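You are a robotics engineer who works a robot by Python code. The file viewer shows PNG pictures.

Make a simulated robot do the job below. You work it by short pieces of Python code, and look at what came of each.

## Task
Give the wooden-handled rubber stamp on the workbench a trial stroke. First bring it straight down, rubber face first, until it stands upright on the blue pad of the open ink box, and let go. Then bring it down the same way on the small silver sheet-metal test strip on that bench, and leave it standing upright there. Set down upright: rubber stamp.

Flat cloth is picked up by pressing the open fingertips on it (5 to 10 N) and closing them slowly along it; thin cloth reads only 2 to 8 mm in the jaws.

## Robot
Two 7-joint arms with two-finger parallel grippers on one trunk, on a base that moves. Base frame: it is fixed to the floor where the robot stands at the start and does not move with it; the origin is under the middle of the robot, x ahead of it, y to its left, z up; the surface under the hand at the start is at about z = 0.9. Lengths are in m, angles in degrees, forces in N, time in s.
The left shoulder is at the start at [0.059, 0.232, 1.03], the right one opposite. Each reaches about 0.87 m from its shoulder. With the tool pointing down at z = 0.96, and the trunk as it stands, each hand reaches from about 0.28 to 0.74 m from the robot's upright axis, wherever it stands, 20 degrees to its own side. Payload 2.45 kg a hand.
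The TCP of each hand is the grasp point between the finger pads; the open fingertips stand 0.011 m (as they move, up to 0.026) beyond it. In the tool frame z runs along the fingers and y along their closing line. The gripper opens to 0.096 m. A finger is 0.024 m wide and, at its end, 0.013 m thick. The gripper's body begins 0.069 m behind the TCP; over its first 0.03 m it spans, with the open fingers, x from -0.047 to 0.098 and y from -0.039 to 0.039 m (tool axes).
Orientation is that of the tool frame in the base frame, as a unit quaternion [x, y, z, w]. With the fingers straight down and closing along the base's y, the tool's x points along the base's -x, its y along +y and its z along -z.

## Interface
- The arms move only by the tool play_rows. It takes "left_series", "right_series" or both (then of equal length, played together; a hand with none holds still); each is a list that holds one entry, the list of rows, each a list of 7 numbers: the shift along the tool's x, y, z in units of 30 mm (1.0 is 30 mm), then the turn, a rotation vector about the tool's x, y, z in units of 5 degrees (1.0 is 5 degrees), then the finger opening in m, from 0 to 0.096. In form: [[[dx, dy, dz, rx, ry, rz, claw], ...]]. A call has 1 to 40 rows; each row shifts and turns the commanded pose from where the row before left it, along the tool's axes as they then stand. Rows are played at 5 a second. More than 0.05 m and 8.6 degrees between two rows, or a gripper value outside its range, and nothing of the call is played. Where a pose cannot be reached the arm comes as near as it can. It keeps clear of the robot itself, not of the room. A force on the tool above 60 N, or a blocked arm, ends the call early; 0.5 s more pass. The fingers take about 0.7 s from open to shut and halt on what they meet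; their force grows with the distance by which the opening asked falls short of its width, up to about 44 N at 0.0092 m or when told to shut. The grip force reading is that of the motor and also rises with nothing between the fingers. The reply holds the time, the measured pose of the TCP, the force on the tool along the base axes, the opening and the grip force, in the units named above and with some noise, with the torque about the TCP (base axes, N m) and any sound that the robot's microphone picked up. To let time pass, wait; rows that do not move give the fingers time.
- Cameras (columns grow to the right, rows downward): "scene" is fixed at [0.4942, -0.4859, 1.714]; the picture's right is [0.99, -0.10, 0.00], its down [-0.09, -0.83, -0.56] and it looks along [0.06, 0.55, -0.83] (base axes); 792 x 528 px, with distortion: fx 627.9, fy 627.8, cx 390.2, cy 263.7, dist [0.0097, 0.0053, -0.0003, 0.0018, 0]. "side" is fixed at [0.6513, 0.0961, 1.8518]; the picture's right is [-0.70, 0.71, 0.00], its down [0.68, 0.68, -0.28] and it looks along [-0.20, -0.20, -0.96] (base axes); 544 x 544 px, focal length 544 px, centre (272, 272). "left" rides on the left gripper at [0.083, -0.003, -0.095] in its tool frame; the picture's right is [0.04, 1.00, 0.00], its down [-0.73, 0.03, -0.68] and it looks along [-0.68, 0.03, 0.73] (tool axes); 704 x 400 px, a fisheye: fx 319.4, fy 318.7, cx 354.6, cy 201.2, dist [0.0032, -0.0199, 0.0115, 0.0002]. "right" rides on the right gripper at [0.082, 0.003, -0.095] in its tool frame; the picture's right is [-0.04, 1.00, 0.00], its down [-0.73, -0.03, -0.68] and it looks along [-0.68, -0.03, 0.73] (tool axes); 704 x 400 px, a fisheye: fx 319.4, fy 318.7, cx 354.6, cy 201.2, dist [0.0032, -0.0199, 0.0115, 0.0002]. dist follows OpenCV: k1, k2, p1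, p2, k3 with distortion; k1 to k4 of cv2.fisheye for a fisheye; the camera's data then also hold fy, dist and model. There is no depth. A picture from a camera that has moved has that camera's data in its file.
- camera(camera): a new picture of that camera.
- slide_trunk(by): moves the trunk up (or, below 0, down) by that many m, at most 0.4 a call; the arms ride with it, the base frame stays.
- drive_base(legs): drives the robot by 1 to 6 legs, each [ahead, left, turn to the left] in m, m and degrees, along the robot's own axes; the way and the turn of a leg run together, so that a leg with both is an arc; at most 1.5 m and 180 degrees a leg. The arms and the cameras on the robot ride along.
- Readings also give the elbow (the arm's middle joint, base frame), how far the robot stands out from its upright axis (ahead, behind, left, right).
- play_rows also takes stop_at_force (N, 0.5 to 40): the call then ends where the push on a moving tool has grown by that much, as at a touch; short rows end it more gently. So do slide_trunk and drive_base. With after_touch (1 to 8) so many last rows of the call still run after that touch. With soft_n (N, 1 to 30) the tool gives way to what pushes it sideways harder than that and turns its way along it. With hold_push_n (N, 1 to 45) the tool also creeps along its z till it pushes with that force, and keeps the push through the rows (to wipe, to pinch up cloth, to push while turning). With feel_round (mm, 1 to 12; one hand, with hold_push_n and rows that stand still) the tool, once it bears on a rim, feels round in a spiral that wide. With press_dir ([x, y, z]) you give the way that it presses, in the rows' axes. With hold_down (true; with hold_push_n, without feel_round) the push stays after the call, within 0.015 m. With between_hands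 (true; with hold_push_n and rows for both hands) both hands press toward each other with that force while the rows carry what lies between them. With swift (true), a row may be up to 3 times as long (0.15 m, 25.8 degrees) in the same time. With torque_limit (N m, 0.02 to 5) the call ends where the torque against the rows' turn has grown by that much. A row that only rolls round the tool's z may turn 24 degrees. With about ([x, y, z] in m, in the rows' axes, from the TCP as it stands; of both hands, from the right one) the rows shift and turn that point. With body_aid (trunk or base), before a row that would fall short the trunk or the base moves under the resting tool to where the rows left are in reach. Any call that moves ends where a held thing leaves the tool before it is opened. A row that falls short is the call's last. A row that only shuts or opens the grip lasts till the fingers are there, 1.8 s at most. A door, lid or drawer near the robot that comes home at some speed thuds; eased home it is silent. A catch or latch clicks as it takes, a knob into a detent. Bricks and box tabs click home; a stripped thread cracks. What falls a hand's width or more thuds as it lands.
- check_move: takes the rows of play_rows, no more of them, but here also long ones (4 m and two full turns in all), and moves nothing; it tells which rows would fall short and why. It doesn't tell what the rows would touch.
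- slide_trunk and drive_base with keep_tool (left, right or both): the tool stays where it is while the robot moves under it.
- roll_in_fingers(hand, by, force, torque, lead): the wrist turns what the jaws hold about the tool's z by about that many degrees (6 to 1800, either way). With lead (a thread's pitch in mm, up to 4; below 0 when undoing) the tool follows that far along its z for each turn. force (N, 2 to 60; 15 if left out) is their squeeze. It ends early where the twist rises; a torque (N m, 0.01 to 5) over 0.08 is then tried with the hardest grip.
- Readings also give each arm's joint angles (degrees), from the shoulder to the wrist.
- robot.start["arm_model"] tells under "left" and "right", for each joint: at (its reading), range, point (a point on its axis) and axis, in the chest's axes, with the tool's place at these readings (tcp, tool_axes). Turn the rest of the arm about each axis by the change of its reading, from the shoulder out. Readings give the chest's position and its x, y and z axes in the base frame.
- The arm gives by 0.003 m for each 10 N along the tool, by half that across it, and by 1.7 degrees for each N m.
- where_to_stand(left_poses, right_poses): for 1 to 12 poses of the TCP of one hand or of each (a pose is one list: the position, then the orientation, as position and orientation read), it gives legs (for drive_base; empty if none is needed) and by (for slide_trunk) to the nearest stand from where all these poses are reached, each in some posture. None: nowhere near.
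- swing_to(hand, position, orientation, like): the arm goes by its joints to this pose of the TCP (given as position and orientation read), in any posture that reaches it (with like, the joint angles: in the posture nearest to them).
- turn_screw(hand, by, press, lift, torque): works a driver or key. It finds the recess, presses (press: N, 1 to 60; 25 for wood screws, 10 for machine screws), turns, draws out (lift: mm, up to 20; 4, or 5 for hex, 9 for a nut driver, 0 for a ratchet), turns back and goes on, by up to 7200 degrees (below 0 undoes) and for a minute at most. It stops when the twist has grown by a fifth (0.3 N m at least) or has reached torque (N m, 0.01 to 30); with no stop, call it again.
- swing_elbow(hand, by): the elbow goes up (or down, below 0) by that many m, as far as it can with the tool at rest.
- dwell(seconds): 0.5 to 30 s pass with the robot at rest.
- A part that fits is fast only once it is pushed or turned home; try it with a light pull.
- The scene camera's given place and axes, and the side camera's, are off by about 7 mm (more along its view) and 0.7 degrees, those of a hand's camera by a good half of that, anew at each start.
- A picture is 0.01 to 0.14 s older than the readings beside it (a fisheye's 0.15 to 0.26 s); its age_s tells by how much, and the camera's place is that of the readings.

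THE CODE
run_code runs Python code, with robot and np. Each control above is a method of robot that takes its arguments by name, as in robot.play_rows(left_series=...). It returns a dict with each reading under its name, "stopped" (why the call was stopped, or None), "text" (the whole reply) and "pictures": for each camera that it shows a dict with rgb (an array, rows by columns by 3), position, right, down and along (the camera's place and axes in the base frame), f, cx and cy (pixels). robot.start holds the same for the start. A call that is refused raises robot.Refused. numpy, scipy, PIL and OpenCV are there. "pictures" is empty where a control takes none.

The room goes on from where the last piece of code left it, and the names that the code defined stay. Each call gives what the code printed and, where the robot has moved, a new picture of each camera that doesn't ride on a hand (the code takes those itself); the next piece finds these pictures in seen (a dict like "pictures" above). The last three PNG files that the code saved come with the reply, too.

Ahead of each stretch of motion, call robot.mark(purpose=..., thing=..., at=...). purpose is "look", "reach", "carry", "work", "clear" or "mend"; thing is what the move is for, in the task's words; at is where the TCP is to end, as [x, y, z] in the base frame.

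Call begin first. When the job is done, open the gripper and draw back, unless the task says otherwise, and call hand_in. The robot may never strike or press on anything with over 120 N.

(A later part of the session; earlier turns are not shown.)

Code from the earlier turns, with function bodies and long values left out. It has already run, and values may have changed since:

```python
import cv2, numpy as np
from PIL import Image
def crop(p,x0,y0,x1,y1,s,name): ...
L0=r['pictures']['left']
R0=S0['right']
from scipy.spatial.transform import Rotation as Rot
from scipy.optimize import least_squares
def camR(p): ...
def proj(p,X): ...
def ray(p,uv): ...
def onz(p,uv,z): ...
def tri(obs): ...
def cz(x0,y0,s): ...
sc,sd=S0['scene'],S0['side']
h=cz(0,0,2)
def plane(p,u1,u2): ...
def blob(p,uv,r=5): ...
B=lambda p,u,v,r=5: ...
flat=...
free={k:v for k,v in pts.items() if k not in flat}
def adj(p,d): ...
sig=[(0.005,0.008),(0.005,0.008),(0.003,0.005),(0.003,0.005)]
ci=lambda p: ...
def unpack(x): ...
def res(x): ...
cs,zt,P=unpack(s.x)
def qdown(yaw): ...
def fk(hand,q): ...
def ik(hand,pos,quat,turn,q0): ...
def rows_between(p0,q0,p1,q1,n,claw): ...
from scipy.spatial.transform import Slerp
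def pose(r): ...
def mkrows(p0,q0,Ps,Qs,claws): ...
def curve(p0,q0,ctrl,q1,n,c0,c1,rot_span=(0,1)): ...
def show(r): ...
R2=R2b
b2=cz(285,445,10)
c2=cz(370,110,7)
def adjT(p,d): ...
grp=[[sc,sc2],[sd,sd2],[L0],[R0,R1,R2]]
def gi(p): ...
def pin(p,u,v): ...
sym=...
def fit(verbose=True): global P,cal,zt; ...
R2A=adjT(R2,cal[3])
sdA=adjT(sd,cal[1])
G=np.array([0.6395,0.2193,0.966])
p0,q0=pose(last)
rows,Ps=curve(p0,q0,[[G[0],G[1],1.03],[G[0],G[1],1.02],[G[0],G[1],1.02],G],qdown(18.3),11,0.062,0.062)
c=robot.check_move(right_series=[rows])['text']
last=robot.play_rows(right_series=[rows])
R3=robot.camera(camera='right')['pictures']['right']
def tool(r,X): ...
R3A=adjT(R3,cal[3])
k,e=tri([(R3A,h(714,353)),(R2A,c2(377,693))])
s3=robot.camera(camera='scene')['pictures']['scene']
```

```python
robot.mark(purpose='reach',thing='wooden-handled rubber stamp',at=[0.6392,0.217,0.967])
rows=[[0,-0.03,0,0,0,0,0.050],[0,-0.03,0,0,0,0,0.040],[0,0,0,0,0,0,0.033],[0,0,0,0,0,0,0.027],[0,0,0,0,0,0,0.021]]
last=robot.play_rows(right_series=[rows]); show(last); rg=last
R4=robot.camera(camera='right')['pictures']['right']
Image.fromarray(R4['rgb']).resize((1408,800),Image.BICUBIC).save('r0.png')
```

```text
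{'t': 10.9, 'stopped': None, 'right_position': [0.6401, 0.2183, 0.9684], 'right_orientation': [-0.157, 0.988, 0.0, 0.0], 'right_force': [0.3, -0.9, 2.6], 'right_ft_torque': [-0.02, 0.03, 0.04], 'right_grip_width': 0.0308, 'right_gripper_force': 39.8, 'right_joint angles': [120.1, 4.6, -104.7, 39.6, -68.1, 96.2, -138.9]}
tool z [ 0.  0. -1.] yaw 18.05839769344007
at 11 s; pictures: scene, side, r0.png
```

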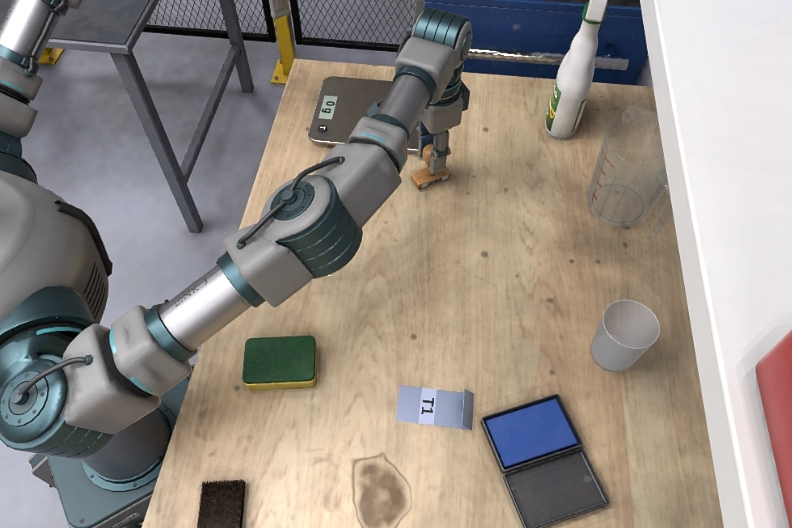

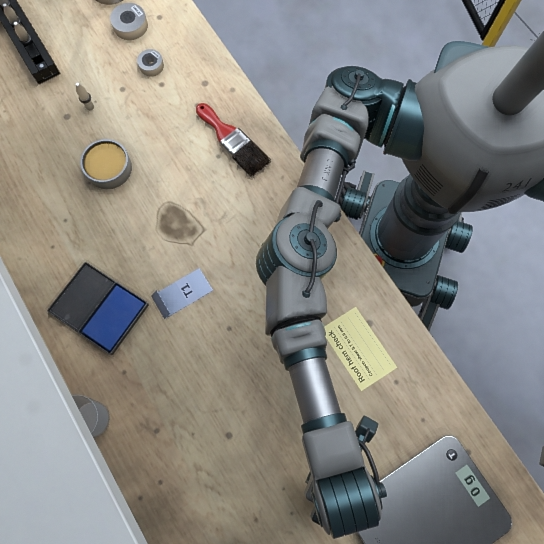

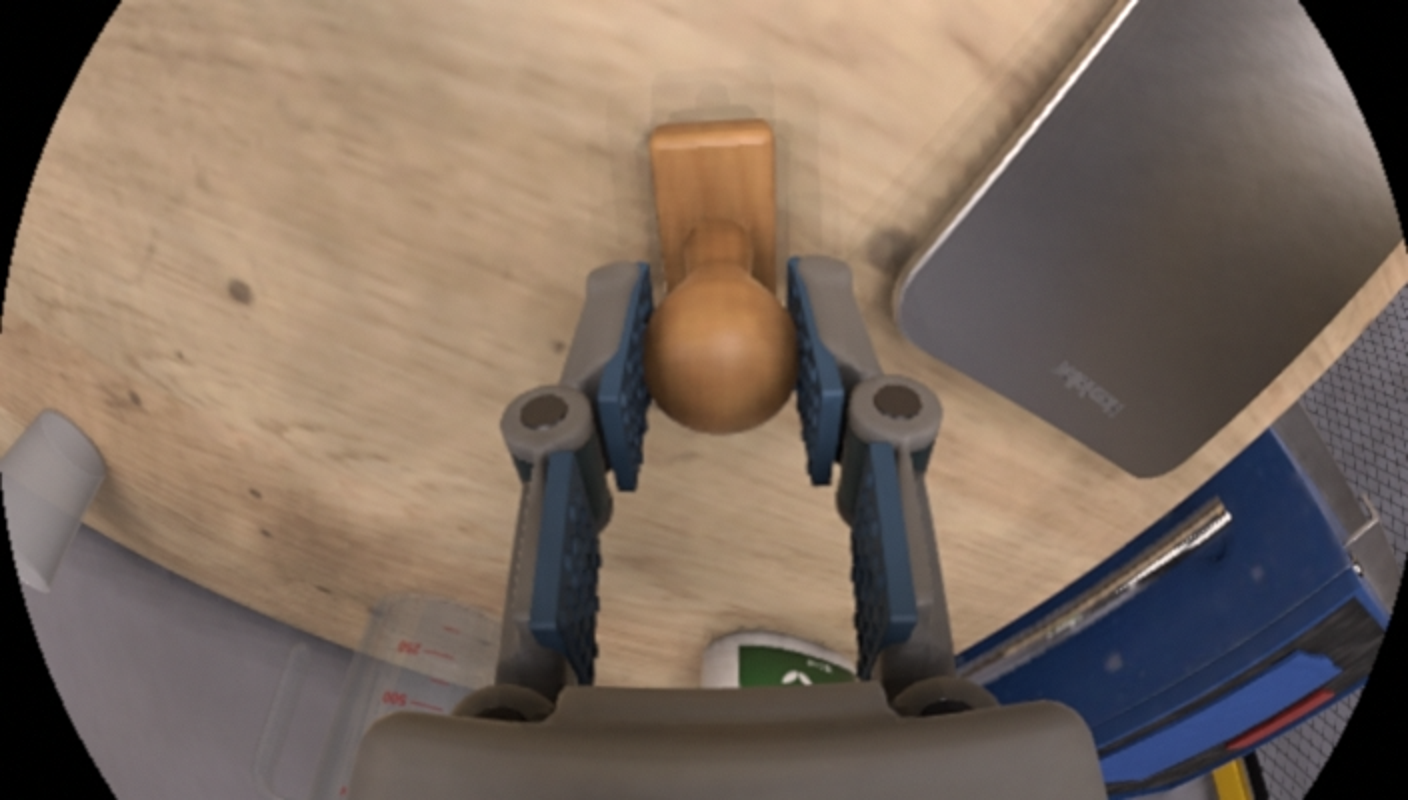

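```python
padc=np.mean([P[k] for k in ('pad_nl','pad_fl','pad_fr','pad_nr')],0); print(padc)
hang=0.968-zt
p0,q0=pose(last)
T=np.array([padc[0],padc[1],padc[2]+hang+0.03])
rows,Ps=curve(p0,q0,[p0+[0,0,0.075],p0+[0,0,0.085],[T[0],T[1],1.06],[T[0],T[1],1.06],T],qdown(11.5),22,0.021,0.021,rot_span=(0.1,0.9))
print(Ps)
c=robot.check_move(right_series=[rows+[[0,0,1.2,0,0,0,0.021]]])['text']; print(c)
assert 'every row' in c
robot.mark(purpose='carry',thing='rubber stamp to the blue pad of the ink box',at=[float(T[0]),float(T[1]),float(T[2]-0.03)])
last=robot.play_rows(right_series=[rows]); show(last); r5=last
R5=robot.camera(camera='right')['pictures']['right']
Image.fromarray(R5['rgb']).resize((1408,800),Image.BICUBIC).save('r0.png')
```

```text
[ 0.7027 -0.2286  0.9135]
[[ 0.6401  0.2183  0.971 ]
 [ 0.6401  0.2182  0.9788]
 [ 0.6403  0.2169  0.9916]
 [ 0.6412  0.2102  1.0076]
 [ 0.6436  0.1933  1.0213]
 [ 0.647   0.1694  1.0307]
 [ 0.6509  0.1411  1.0373]
 [ 0.6553  0.1095  1.0422]
 [ 0.6601  0.0756  1.0458]
 [ 0.6651  0.0402  1.0486]
 [ 0.6701  0.004   1.0505]
 [ 0.6752 -0.0323  1.0517]
 [ 0.6802 -0.0678  1.0523]
 [ 0.685  -0.1019  1.0521]
 [ 0.6894 -0.1338  1.0512]
 [ 0.6935 -0.1628  1.0492]
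 [ 0.6971 -0.1883  1.046 ]
 [ 0.7001 -0.2094  1.0406]
 [ 0.7021 -0.2238  1.0311]
 [ 0.7027 -0.2283  1.0192]
 [ 0.7027 -0.2286  1.0115]
 [ 0.7027 -0.2286  1.0088]]
every row is in reach
{'t': 16.2, 'stopped': None, 'right_position': [0.7053, -0.229, 1.0061], 'right_orientation': [-0.101, 0.995, 0.001, 0.0], 'right_force': [0.7, -0.6, -0.5], 'right_ft_torque': [0.0, 0.03, 0.01], 'right_grip_width': 0.0308, 'right_gripper_force': 39.6, 'right_joint angles': [136.0, 60.4, -111.6, 69.2, -77.7, 104.3, -159.0]}
tool z [-0.0002  0.002  -1.    ] yaw 11.592189798589413
at 16 s; pictures: scene, side, r0.png
```

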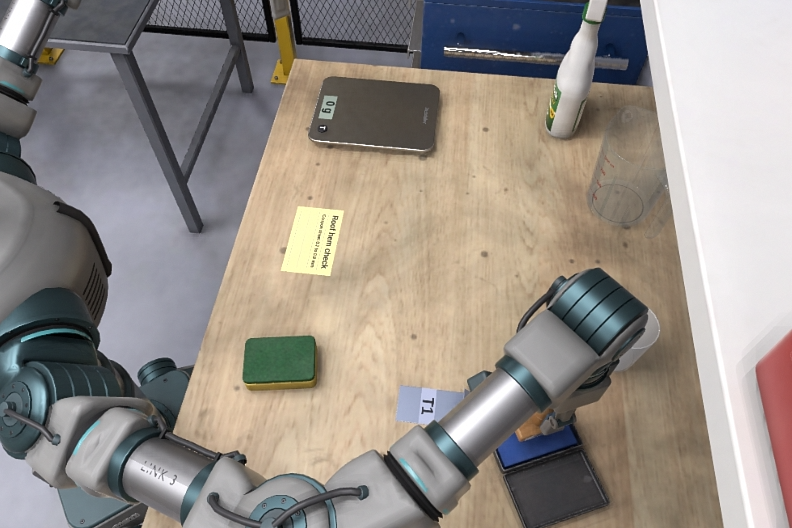

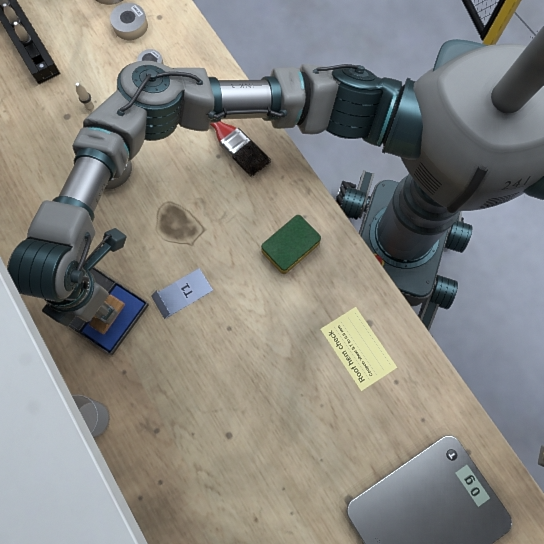

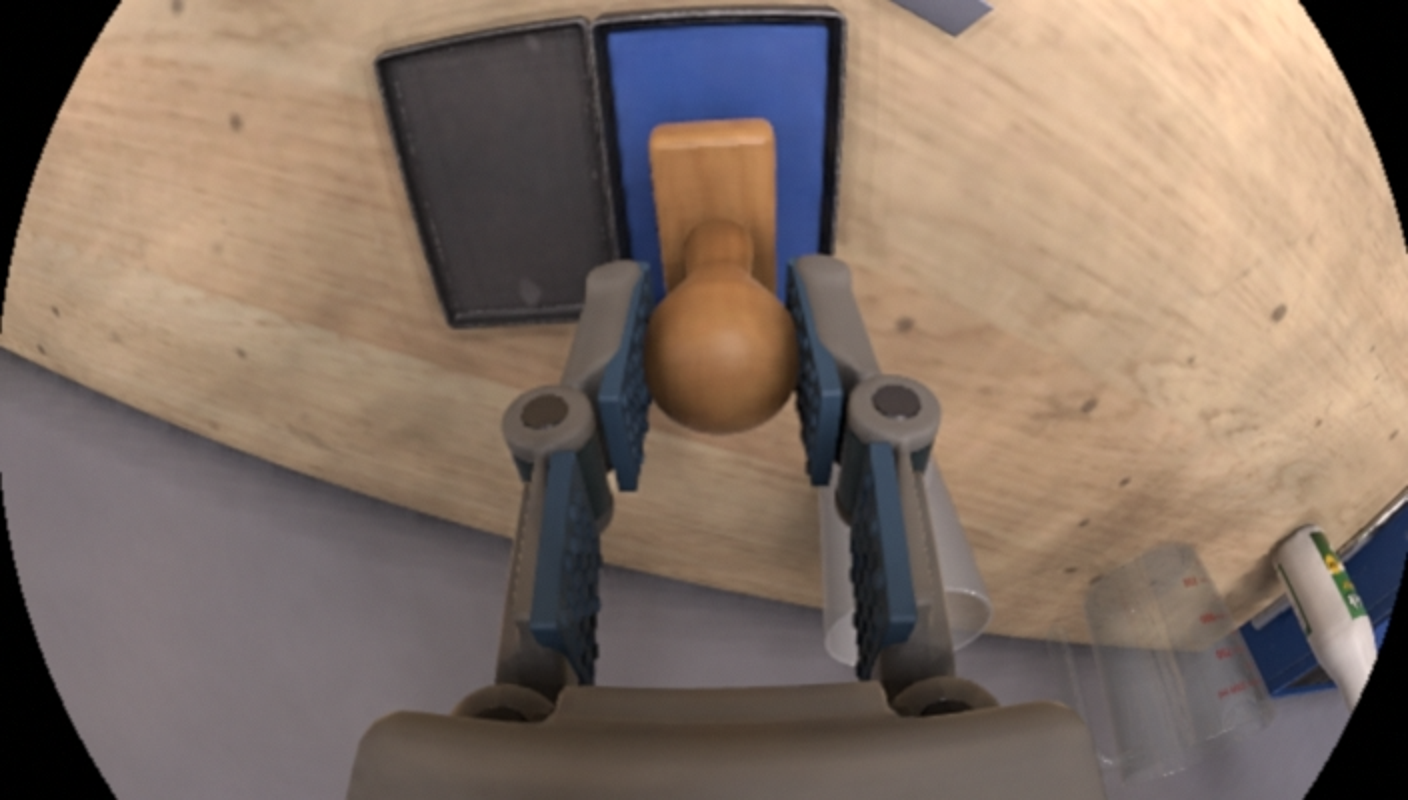

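```python
R5A=adjT(R5,cal[3])
cn=[tool(last,onz(R5A,h(*u),padc[2])) for u in [(608,33),(827,26),(630,255),(820,250)]]
print(cn, onz(R5A,h(608,33),padc[2])-P['pad_nr'],onz(R5A,h(827,26),padc[2])-P['pad_nl'])
assert abs(cn[0][1]+cn[1][1])/2<0.005 and abs(cn[0][0]-0.05)<0.008
p0,q0=pose(last)
robot.mark(purpose='carry',thing='rubber stamp onto the blue pad of the ink box',at=[float(p0[0]),float(p0[1]),0.979])
dz=[0.005]*4+[0.003]+[0.0015]*8
last=robot.play_rows(right_series=[[[0,0,d/0.03,0,0,0,0.021] for d in dz]],stop_at_force=2.5); show(last); r6=last
R6=robot.camera(camera='right')['pictures']['right']
Image.fromarray(R6['rgb']).resize((1408,800),Image.BICUBIC).save('r0.png')
```

```text
[array([ 0.0507, -0.0296,  0.0926]), array([0.0507, 0.0321, 0.0927]), array([-0.0242, -0.0306,  0.0926]), array([-0.0245,  0.0329,  0.0927])] [0.0018 0.0009 0.0005] [0.0016 0.0005 0.0007]
{'t': 18.3, 'stopped': "stopped in row 8 (right hand): the force on the tool changed by as much as was asked; the commanded pose now lies on the row's line, as far along as the tool got", 'right_position': [0.7035, -0.2291, 0.9823], 'right_orientation': [-0.101, 0.995, 0.001, 0.0], 'right_force': [0.3, -0.2, 0.4], 'right_ft_torque': [0.0, 0.02, 0.0], 'right_grip_width': 0.0308, 'right_gripper_force': 39.5, 'right_joint angles': [133.9, 62.1, -111.6, 71.9, -78.3, 101.8, -158.0]}
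tool z [-0.0002  0.002  -1.    ] yaw 11.592189798589413
at 18 s; pictures: scene, side, r0.png
```

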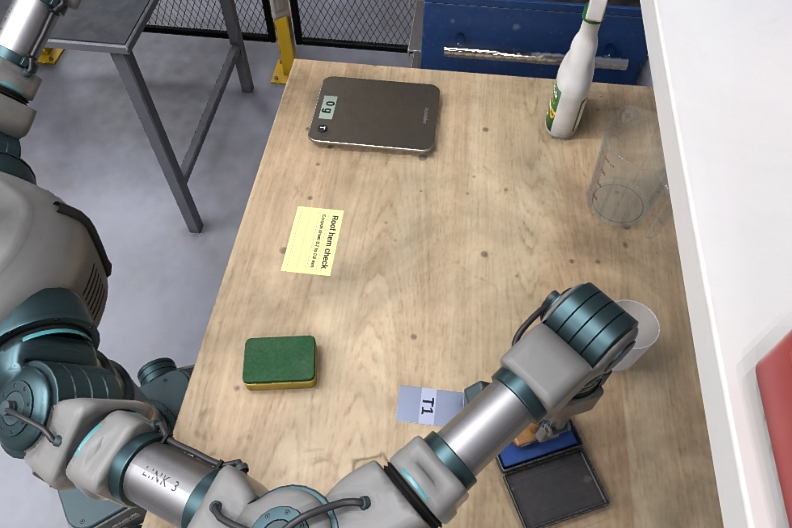

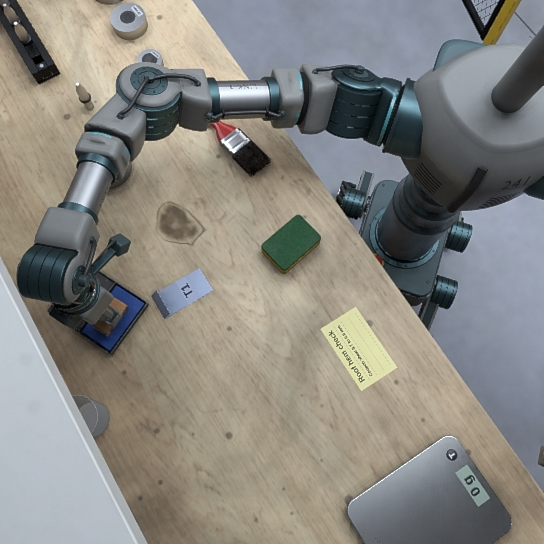

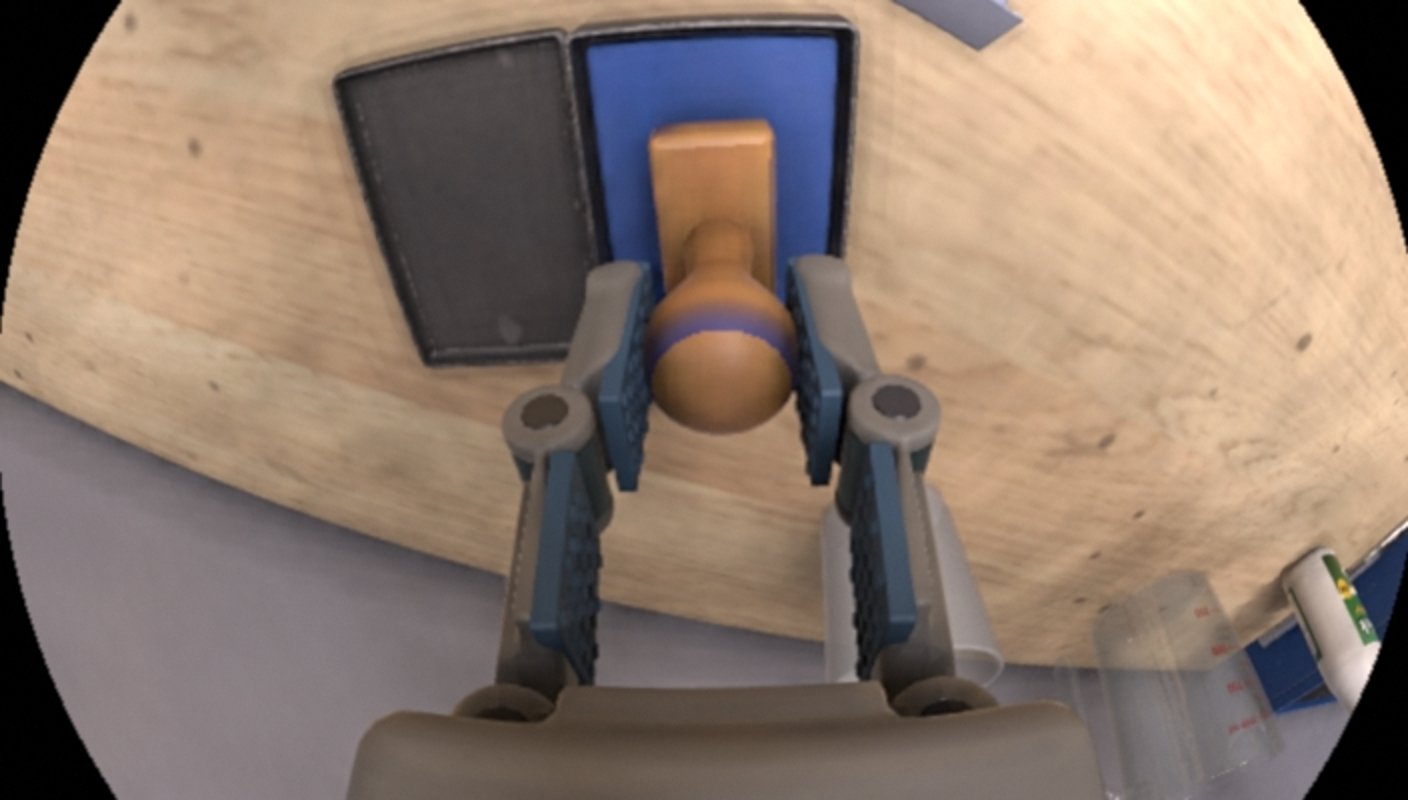

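```python
p0,q0=pose(last)
robot.mark(purpose='carry',thing='rubber stamp onto the blue pad of the ink box',at=[float(p0[0]),float(p0[1]),float(p0[2]-0.001)])
last=robot.play_rows(right_series=[[[0,0,0.001/0.03,0,0,0,0.021],[0,0,0,0,0,0,0.021],[0,0,0,0,0,0,0.021]]]); show(last)
if last['right_force'][2]>1.0:
    robot.mark(purpose='clear',thing='rubber stamp standing on the blue pad',at=[float(v) for v in last['right_position']])
    last=robot.play_rows(right_series=[[[0,0,0,0,0,0,c] for c in (0.032,0.045,0.07)]]); show(last)
    last=robot.dwell(seconds=1.5); show(last)
r7=last
R7=robot.camera(camera='right')['pictures']['right']
Image.fromarray(R7['rgb']).resize((1408,800),Image.BICUBIC).save('r0.png')
```

```text
{'t': 19.0, 'stopped': None, 'right_position': [0.7036, -0.228, 0.9813], 'right_orientation': [-0.101, 0.995, 0.001, 0.0], 'right_force': [0.1, -1.4, 2.4], 'right_ft_torque': [-0.02, 0.03, 0.01], 'right_grip_width': 0.0308, 'right_gripper_force': 39.6, 'right_joint angles': [133.8, 62.1, -111.5, 72.0, -78.3, 101.8, -157.9]}
tool z [-0.0002  0.002  -1.    ] yaw 11.592189798589413
{'t': 20.2, 'stopped': None, 'right_position': [0.7043, -0.2278, 0.9811], 'right_orientation': [-0.101, 0.995, 0.002, -0.001], 'right_force': [-0.3, 0.3, 0.3], 'right_ft_torque': [-0.02, -0.01, 0.03], 'right_grip_width': 0.0697, 'right_gripper_force': 0.0, 'right_joint angles': [133.6, 62.0, -111.5, 71.7, -78.2, 101.8, -158.0]}
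tool z [-0.0024  0.0038 -1.    ] yaw 11.592391234170004
{'t': 21.7, 'stopped': None, 'right_position': [0.7044, -0.2279, 0.9811], 'right_orientation': [-0.101, 0.995, 0.002, -0.001], 'right_force': [0.9, 0.0, -0.6], 'right_ft_torque': [-0.01, 0.01, -0.01], 'right_grip_width': 0.0697, 'right_gripper_force': 0.0, 'right_joint angles': [133.6, 62.0, -111.5, 71.7, -78.2, 101.8, -158.0]}
tool z [-0.0024  0.0038 -1.    ] yaw 11.592391234170004
at 22 s; pictures: scene, side, r0.png
```

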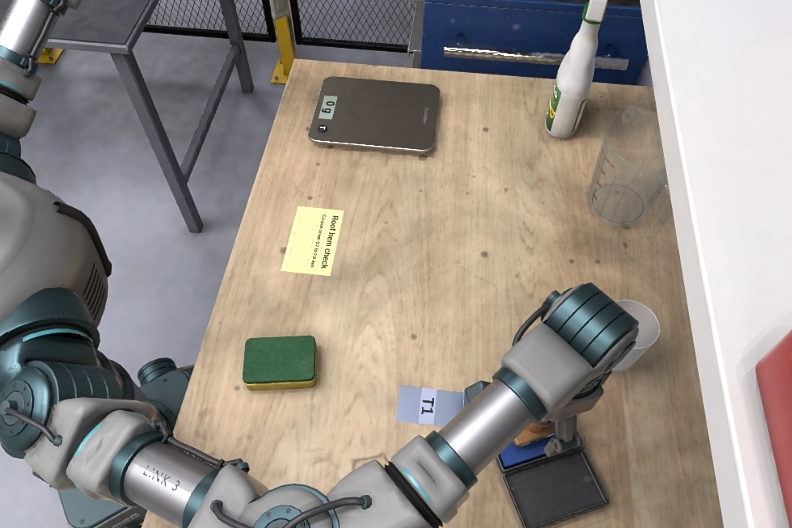

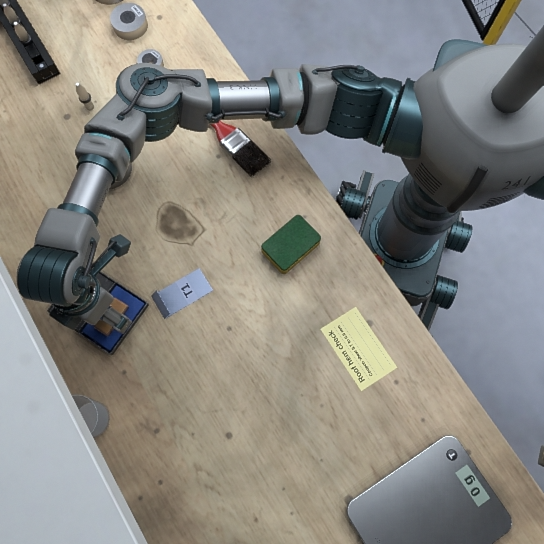

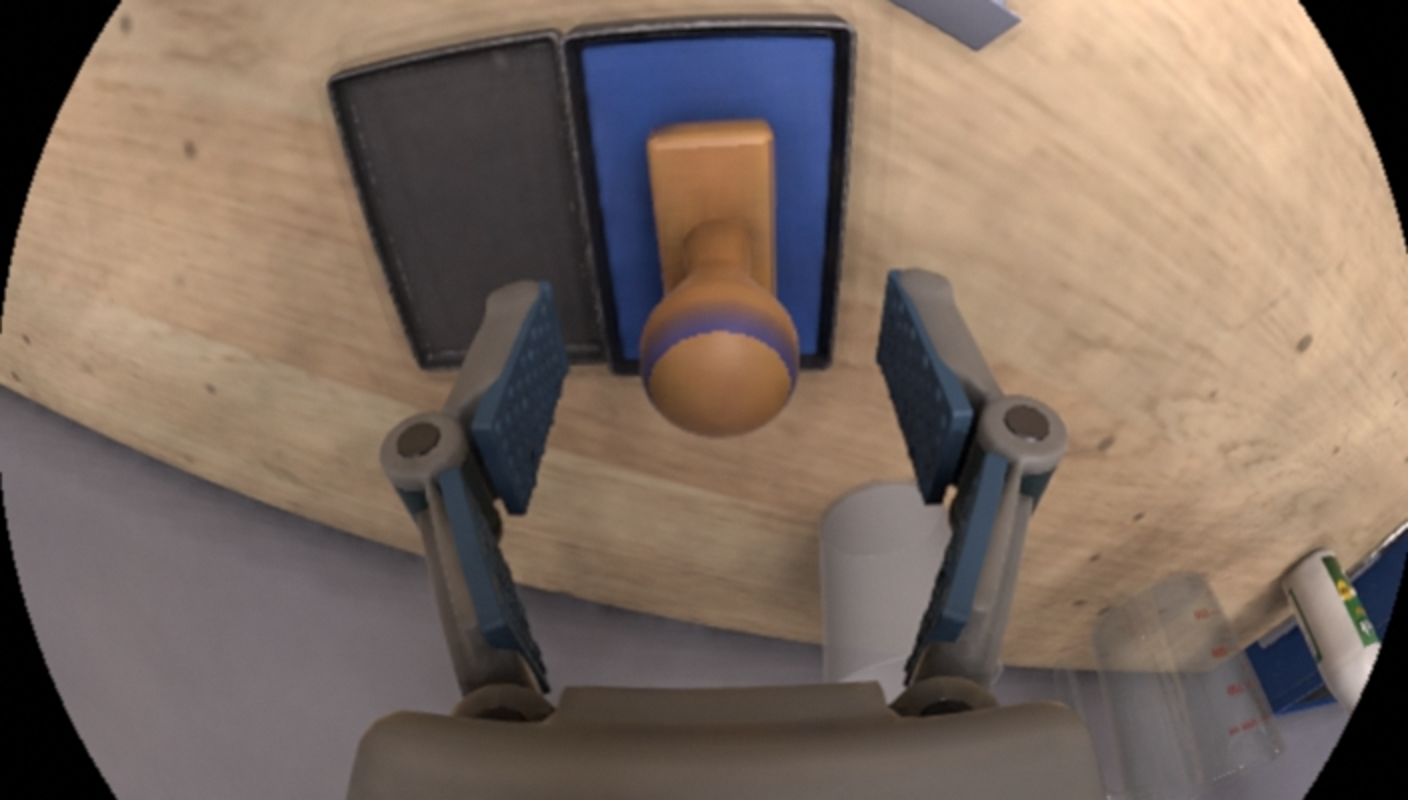

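```python
R7A=adjT(R7,cal[3])
print('strip far-left corner',onz(R7A,h(979,49),zt+0.0005),P['strip_fl'])
nc=(P['strip_nl']+P['strip_nr'])/2; fc=(P['strip_fl']+P['strip_fr'])/2
ax=(fc-nc)*[1,1,0]; ax/=np.linalg.norm(ax); syaw=np.degrees(np.arctan2(ax[1],ax[0]))
St=nc+ax*0.045; print(St,syaw)
robot.mark(purpose='reach',thing='rubber stamp on the blue pad',at=[float(v) for v in last['right_position']])
last=robot.play_rows(right_series=[[[0,0,0,0,0,0,c] for c in (0.052,0.040,0.033,0.027,0.021)]]); show(last); r8=last
R8=robot.camera(camera='right')['pictures']['right']
Image.fromarray(R8['rgb']).resize((1408,800),Image.BICUBIC).save('a.png')
assert 0.028<last['right_grip_width']<0.033 and last['right_gripper_force']>30
p0,q0=pose(last)
T=np.array([St[0],St[1],0.969+0.032])
rows,Ps=curve(p0,q0,[p0+[0,0,0.05],p0+[0,0,0.055],[T[0],T[1],1.04],[T[0],T[1],1.04],T],qdown(syaw),13,0.021,0.021,rot_span=(0.15,0.9))
print(Ps)
c=robot.check_move(right_series=[rows+[[0,0,1.2,0,0,0,0.021]]])['text']; print(c)
assert 'every row' in c
robot.mark(purpose='carry',thing='rubber stamp to the sheet-metal test strip',at=[float(T[0]),float(T[1]),0.969])
last=robot.play_rows(right_series=[rows]); show(last); r9=last
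R9=robot.camera(camera='right')['pictures']['right']
Image.fromarray(R9['rgb']).resize((1408,800),Image.BICUBIC).save('r0.png')
```

```text
strip far-left corner [ 0.6415 -0.1672  0.9031] [ 0.6416 -0.1656  0.9032]
[ 0.5832 -0.1771  0.9026] -13.64558797879216
{'t': 24.1, 'stopped': None, 'right_position': [0.704, -0.228, 0.9812], 'right_orientation': [-0.101, 0.995, 0.003, -0.001], 'right_force': [-0.5, 0.3, 0.5], 'right_ft_torque': [-0.02, 0.0, -0.02], 'right_grip_width': 0.0307, 'right_gripper_force': 39.2, 'right_joint angles': [133.6, 62.2, -111.3, 71.8, -78.2, 101.8, -158.0]}
tool z [-0.0026  0.0058 -1.    ] yaw 11.592445908119384
[[ 0.704  -0.228   0.9839]
 [ 0.7039 -0.228   0.9919]
 [ 0.7025 -0.2274  1.0045]
 [ 0.6948 -0.2241  1.0188]
 [ 0.6787 -0.2173  1.0279]
 [ 0.659  -0.2091  1.0326]
 [ 0.6384 -0.2004  1.0347]
 [ 0.6184 -0.1919  1.0347]
 [ 0.6002 -0.1843  1.0319]
 [ 0.5871 -0.1788  1.0236]
 [ 0.5834 -0.1772  1.0117]
 [ 0.5832 -0.1771  1.0037]
 [ 0.5832 -0.1771  1.001 ]]
every row is in reach
{'t': 27.0, 'stopped': None, 'right_position': [0.5831, -0.1775, 0.9997], 'right_orientation': [0.116, 0.993, -0.003, 0.004], 'right_force': [0.0, -0.5, -1.0], 'right_ft_torque': [0.02, -0.01, 0.02], 'right_grip_width': 0.0307, 'right_gripper_force': 39.5, 'right_joint angles': [140.6, 70.7, -108.2, 102.9, -73.6, 106.0, -108.8]}
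tool z [ 0.0073 -0.0069 -0.9999] yaw -13.324680991701145
at 27 s; pictures: scene, side, a.png, r0.png
```

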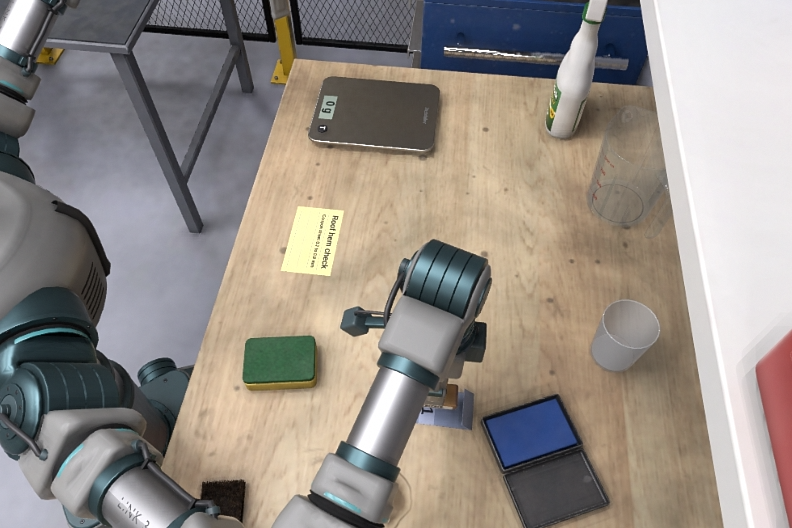

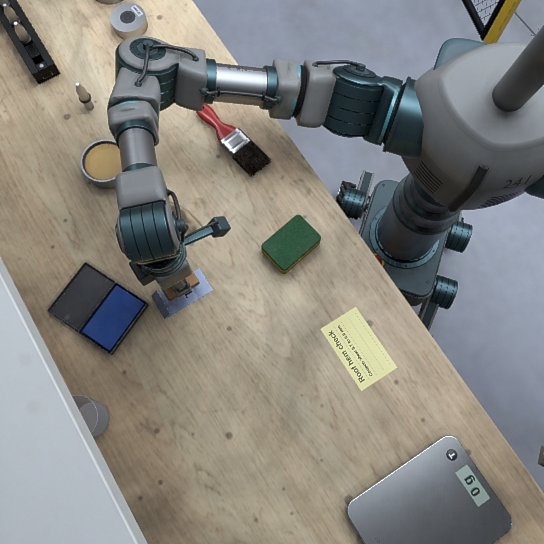

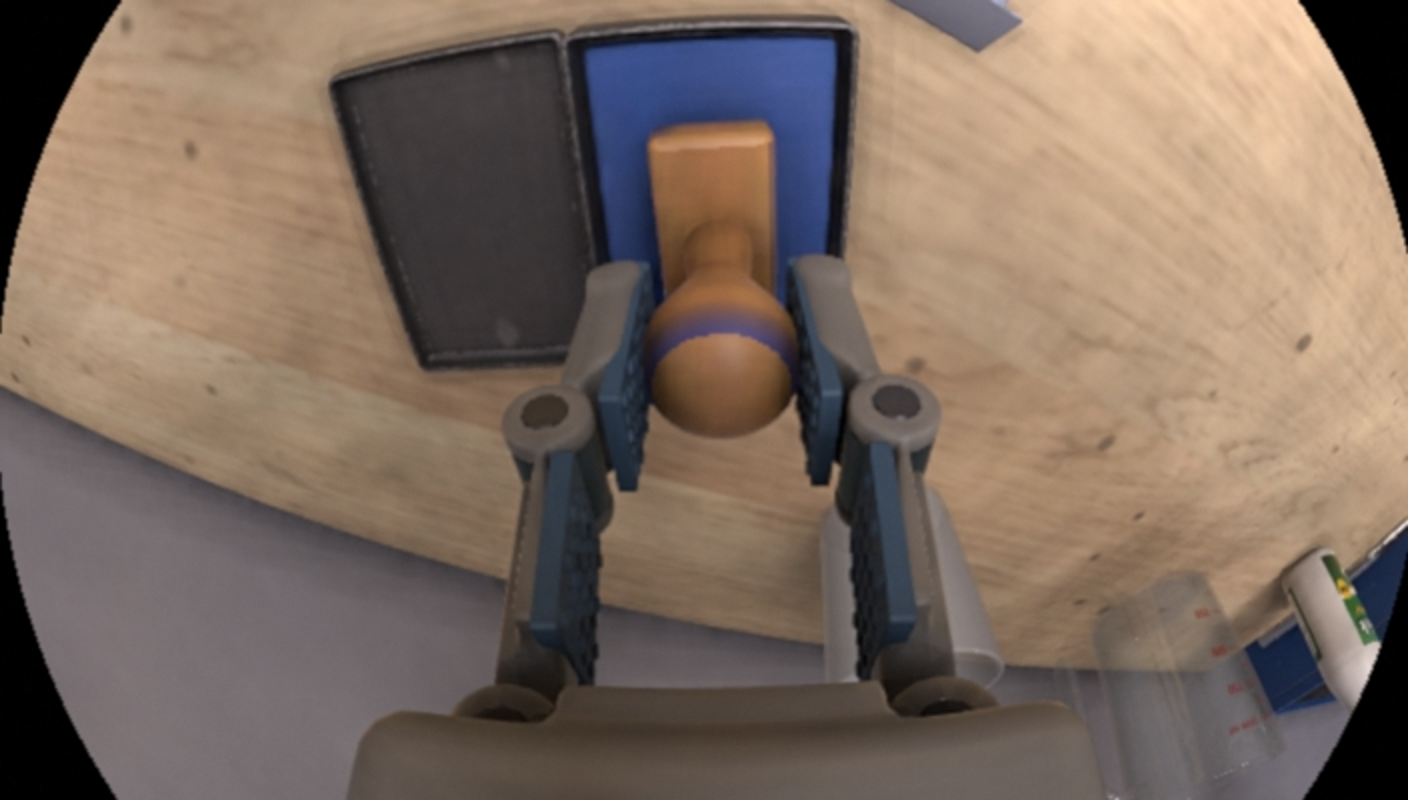

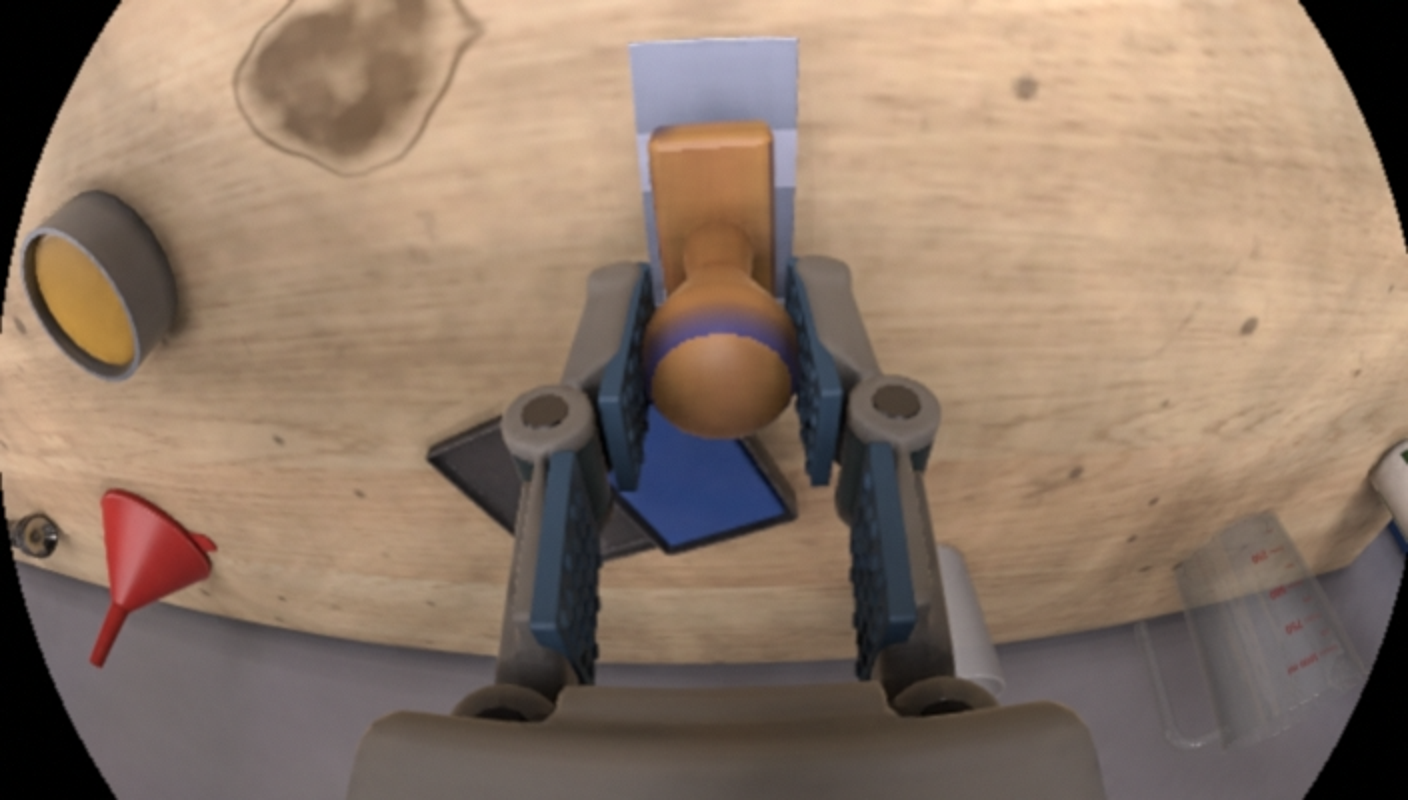

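```python
R9A=adjT(R9,cal[3])
cn=[onz(R9A,h(*u),zt+0.0005) for u in [(630,44),(798,38),(637,133),(796,128),(644,190),(795,186)]]
print(cn); print([tool(last,c) for c in cn])
print(P['strip_nr'],P['strip_nl'])
print('hem',tool(last,P['hem_l']),tool(last,P['hem_r']))
# stamp block near edge in tool frame
for uv in [(650,147),(772,141)]:
    d=Rot.from_quat(last['right_orientation']).inv().apply(ray(R9A,h(*uv))); o=tool(last,R9A['position']); print(o+d*(0.0505-o[2])/d[2])
s9=robot.camera(camera='scene')['pictures']['scene']; d9=robot.camera(camera='side')['pictures']['side']
crop(s9,395,365,495,445,9,'a.png'); crop(d9,140,250,230,330,9,'b.png')
```

```text
[array([ 0.5332, -0.194 ,  0.9031]), array([ 0.5444, -0.1468,  0.9031]), array([ 0.5611, -0.2011,  0.9031]), array([ 0.5724, -0.1537,  0.9031]), array([ 0.5804, -0.2053,  0.9031]), array([ 0.5919, -0.1582,  0.9031])]
[array([ 0.0456, -0.0271,  0.0963]), array([0.0456, 0.0214, 0.0961]), array([ 0.0168, -0.0275,  0.0966]), array([0.0167, 0.0211, 0.0963]), array([-0.003 , -0.0271,  0.0967]), array([-0.0032,  0.0213,  0.0965])]
[ 0.5341 -0.1901  0.9026] [ 0.5448 -0.1429  0.9026]
hem [-0.0403  0.025   0.0832] [-0.04   -0.0249  0.0857]
[ 0.028  -0.0187  0.0505]
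[0.0284 0.0099 0.0505]
at 27 s; pictures: a.png, b.png
```

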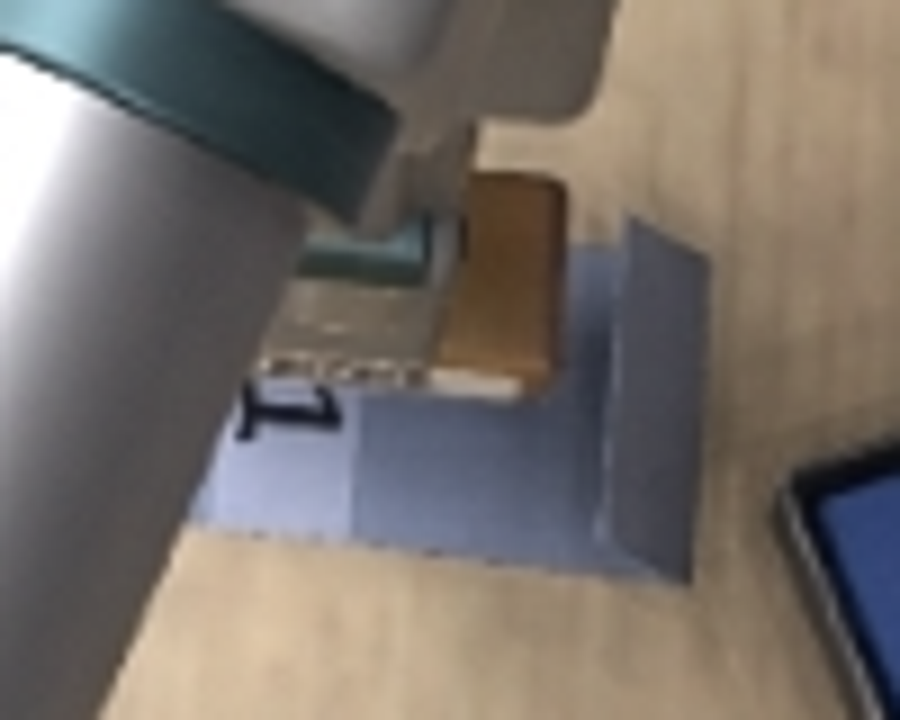

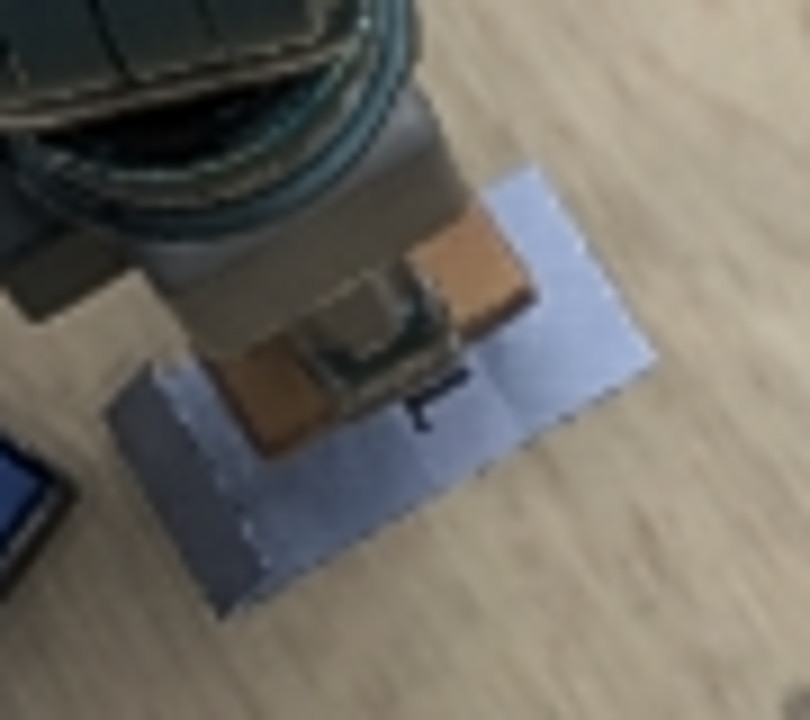

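```python
p0,q0=pose(last)
q8=Rot.from_euler('z',syaw-11.59,degrees=True)*Rot.from_quat(r8['right_orientation'])
Rc=Rot.from_quat(q0)
off=Rc.apply([0.002,0.0005,0]); off[2]=0
dz=np.cumsum([0.005]*5+[0.0025]+[0.001]*9)
fr=np.clip(np.arange(1,len(dz)+1)/2,0,1)
Ps=[p0+off*f-[0,0,d] for f,d in zip(fr,dz)]
Qs=Slerp([0,1],Rot.from_quat([q0,q8.as_quat()]))(fr*0.8).as_quat()
rows=mkrows(p0,q0,Ps,Qs,[0.021]*len(dz)); print(np.array(rows)[:3])
robot.mark(purpose='carry',thing='rubber stamp onto the sheet-metal test strip',at=[float(Ps[-1][0]),float(Ps[-1][1]),0.969])
last=robot.play_rows(right_series=[rows],stop_at_force=2.5); show(last); r10=last
R10=robot.camera(camera='right')['pictures']['right']
Image.fromarray(R10['rgb']).resize((1408,800),Image.BICUBIC).save('r0.png')
d9=robot.camera(camera='side')['pictures']['side']; crop(d9,140,250,230,330,9,'b.png')
```

```text
[[ 0.0348  0.0092  0.1663 -0.0513  0.0459  0.0255  0.021 ]
 [ 0.0341  0.0083  0.1665 -0.0513  0.0459  0.0255  0.021 ]
 [ 0.0001 -0.0007  0.1667  0.      0.      0.      0.021 ]]
{'t': 30.4, 'stopped': "stopped in row 15 (right hand): the force on the tool changed by as much as was asked; the commanded pose now lies on the row's line, as far along as the tool got", 'right_position': [0.5815, -0.1766, 0.9665], 'right_orientation': [0.119, 0.993, 0.003, -0.003], 'right_force': [-0.5, -0.1, 0.1], 'right_ft_torque': [0.03, -0.02, 0.01], 'right_grip_width': 0.0307, 'right_gripper_force': 39.8, 'right_joint angles': [137.2, 72.7, -108.7, 105.5, -75.3, 102.4, -108.1]}
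tool z [-0.0052  0.0067 -1.    ] yaw -13.666342772670856
at 30 s; pictures: scene, side, r0.png, b.png
```

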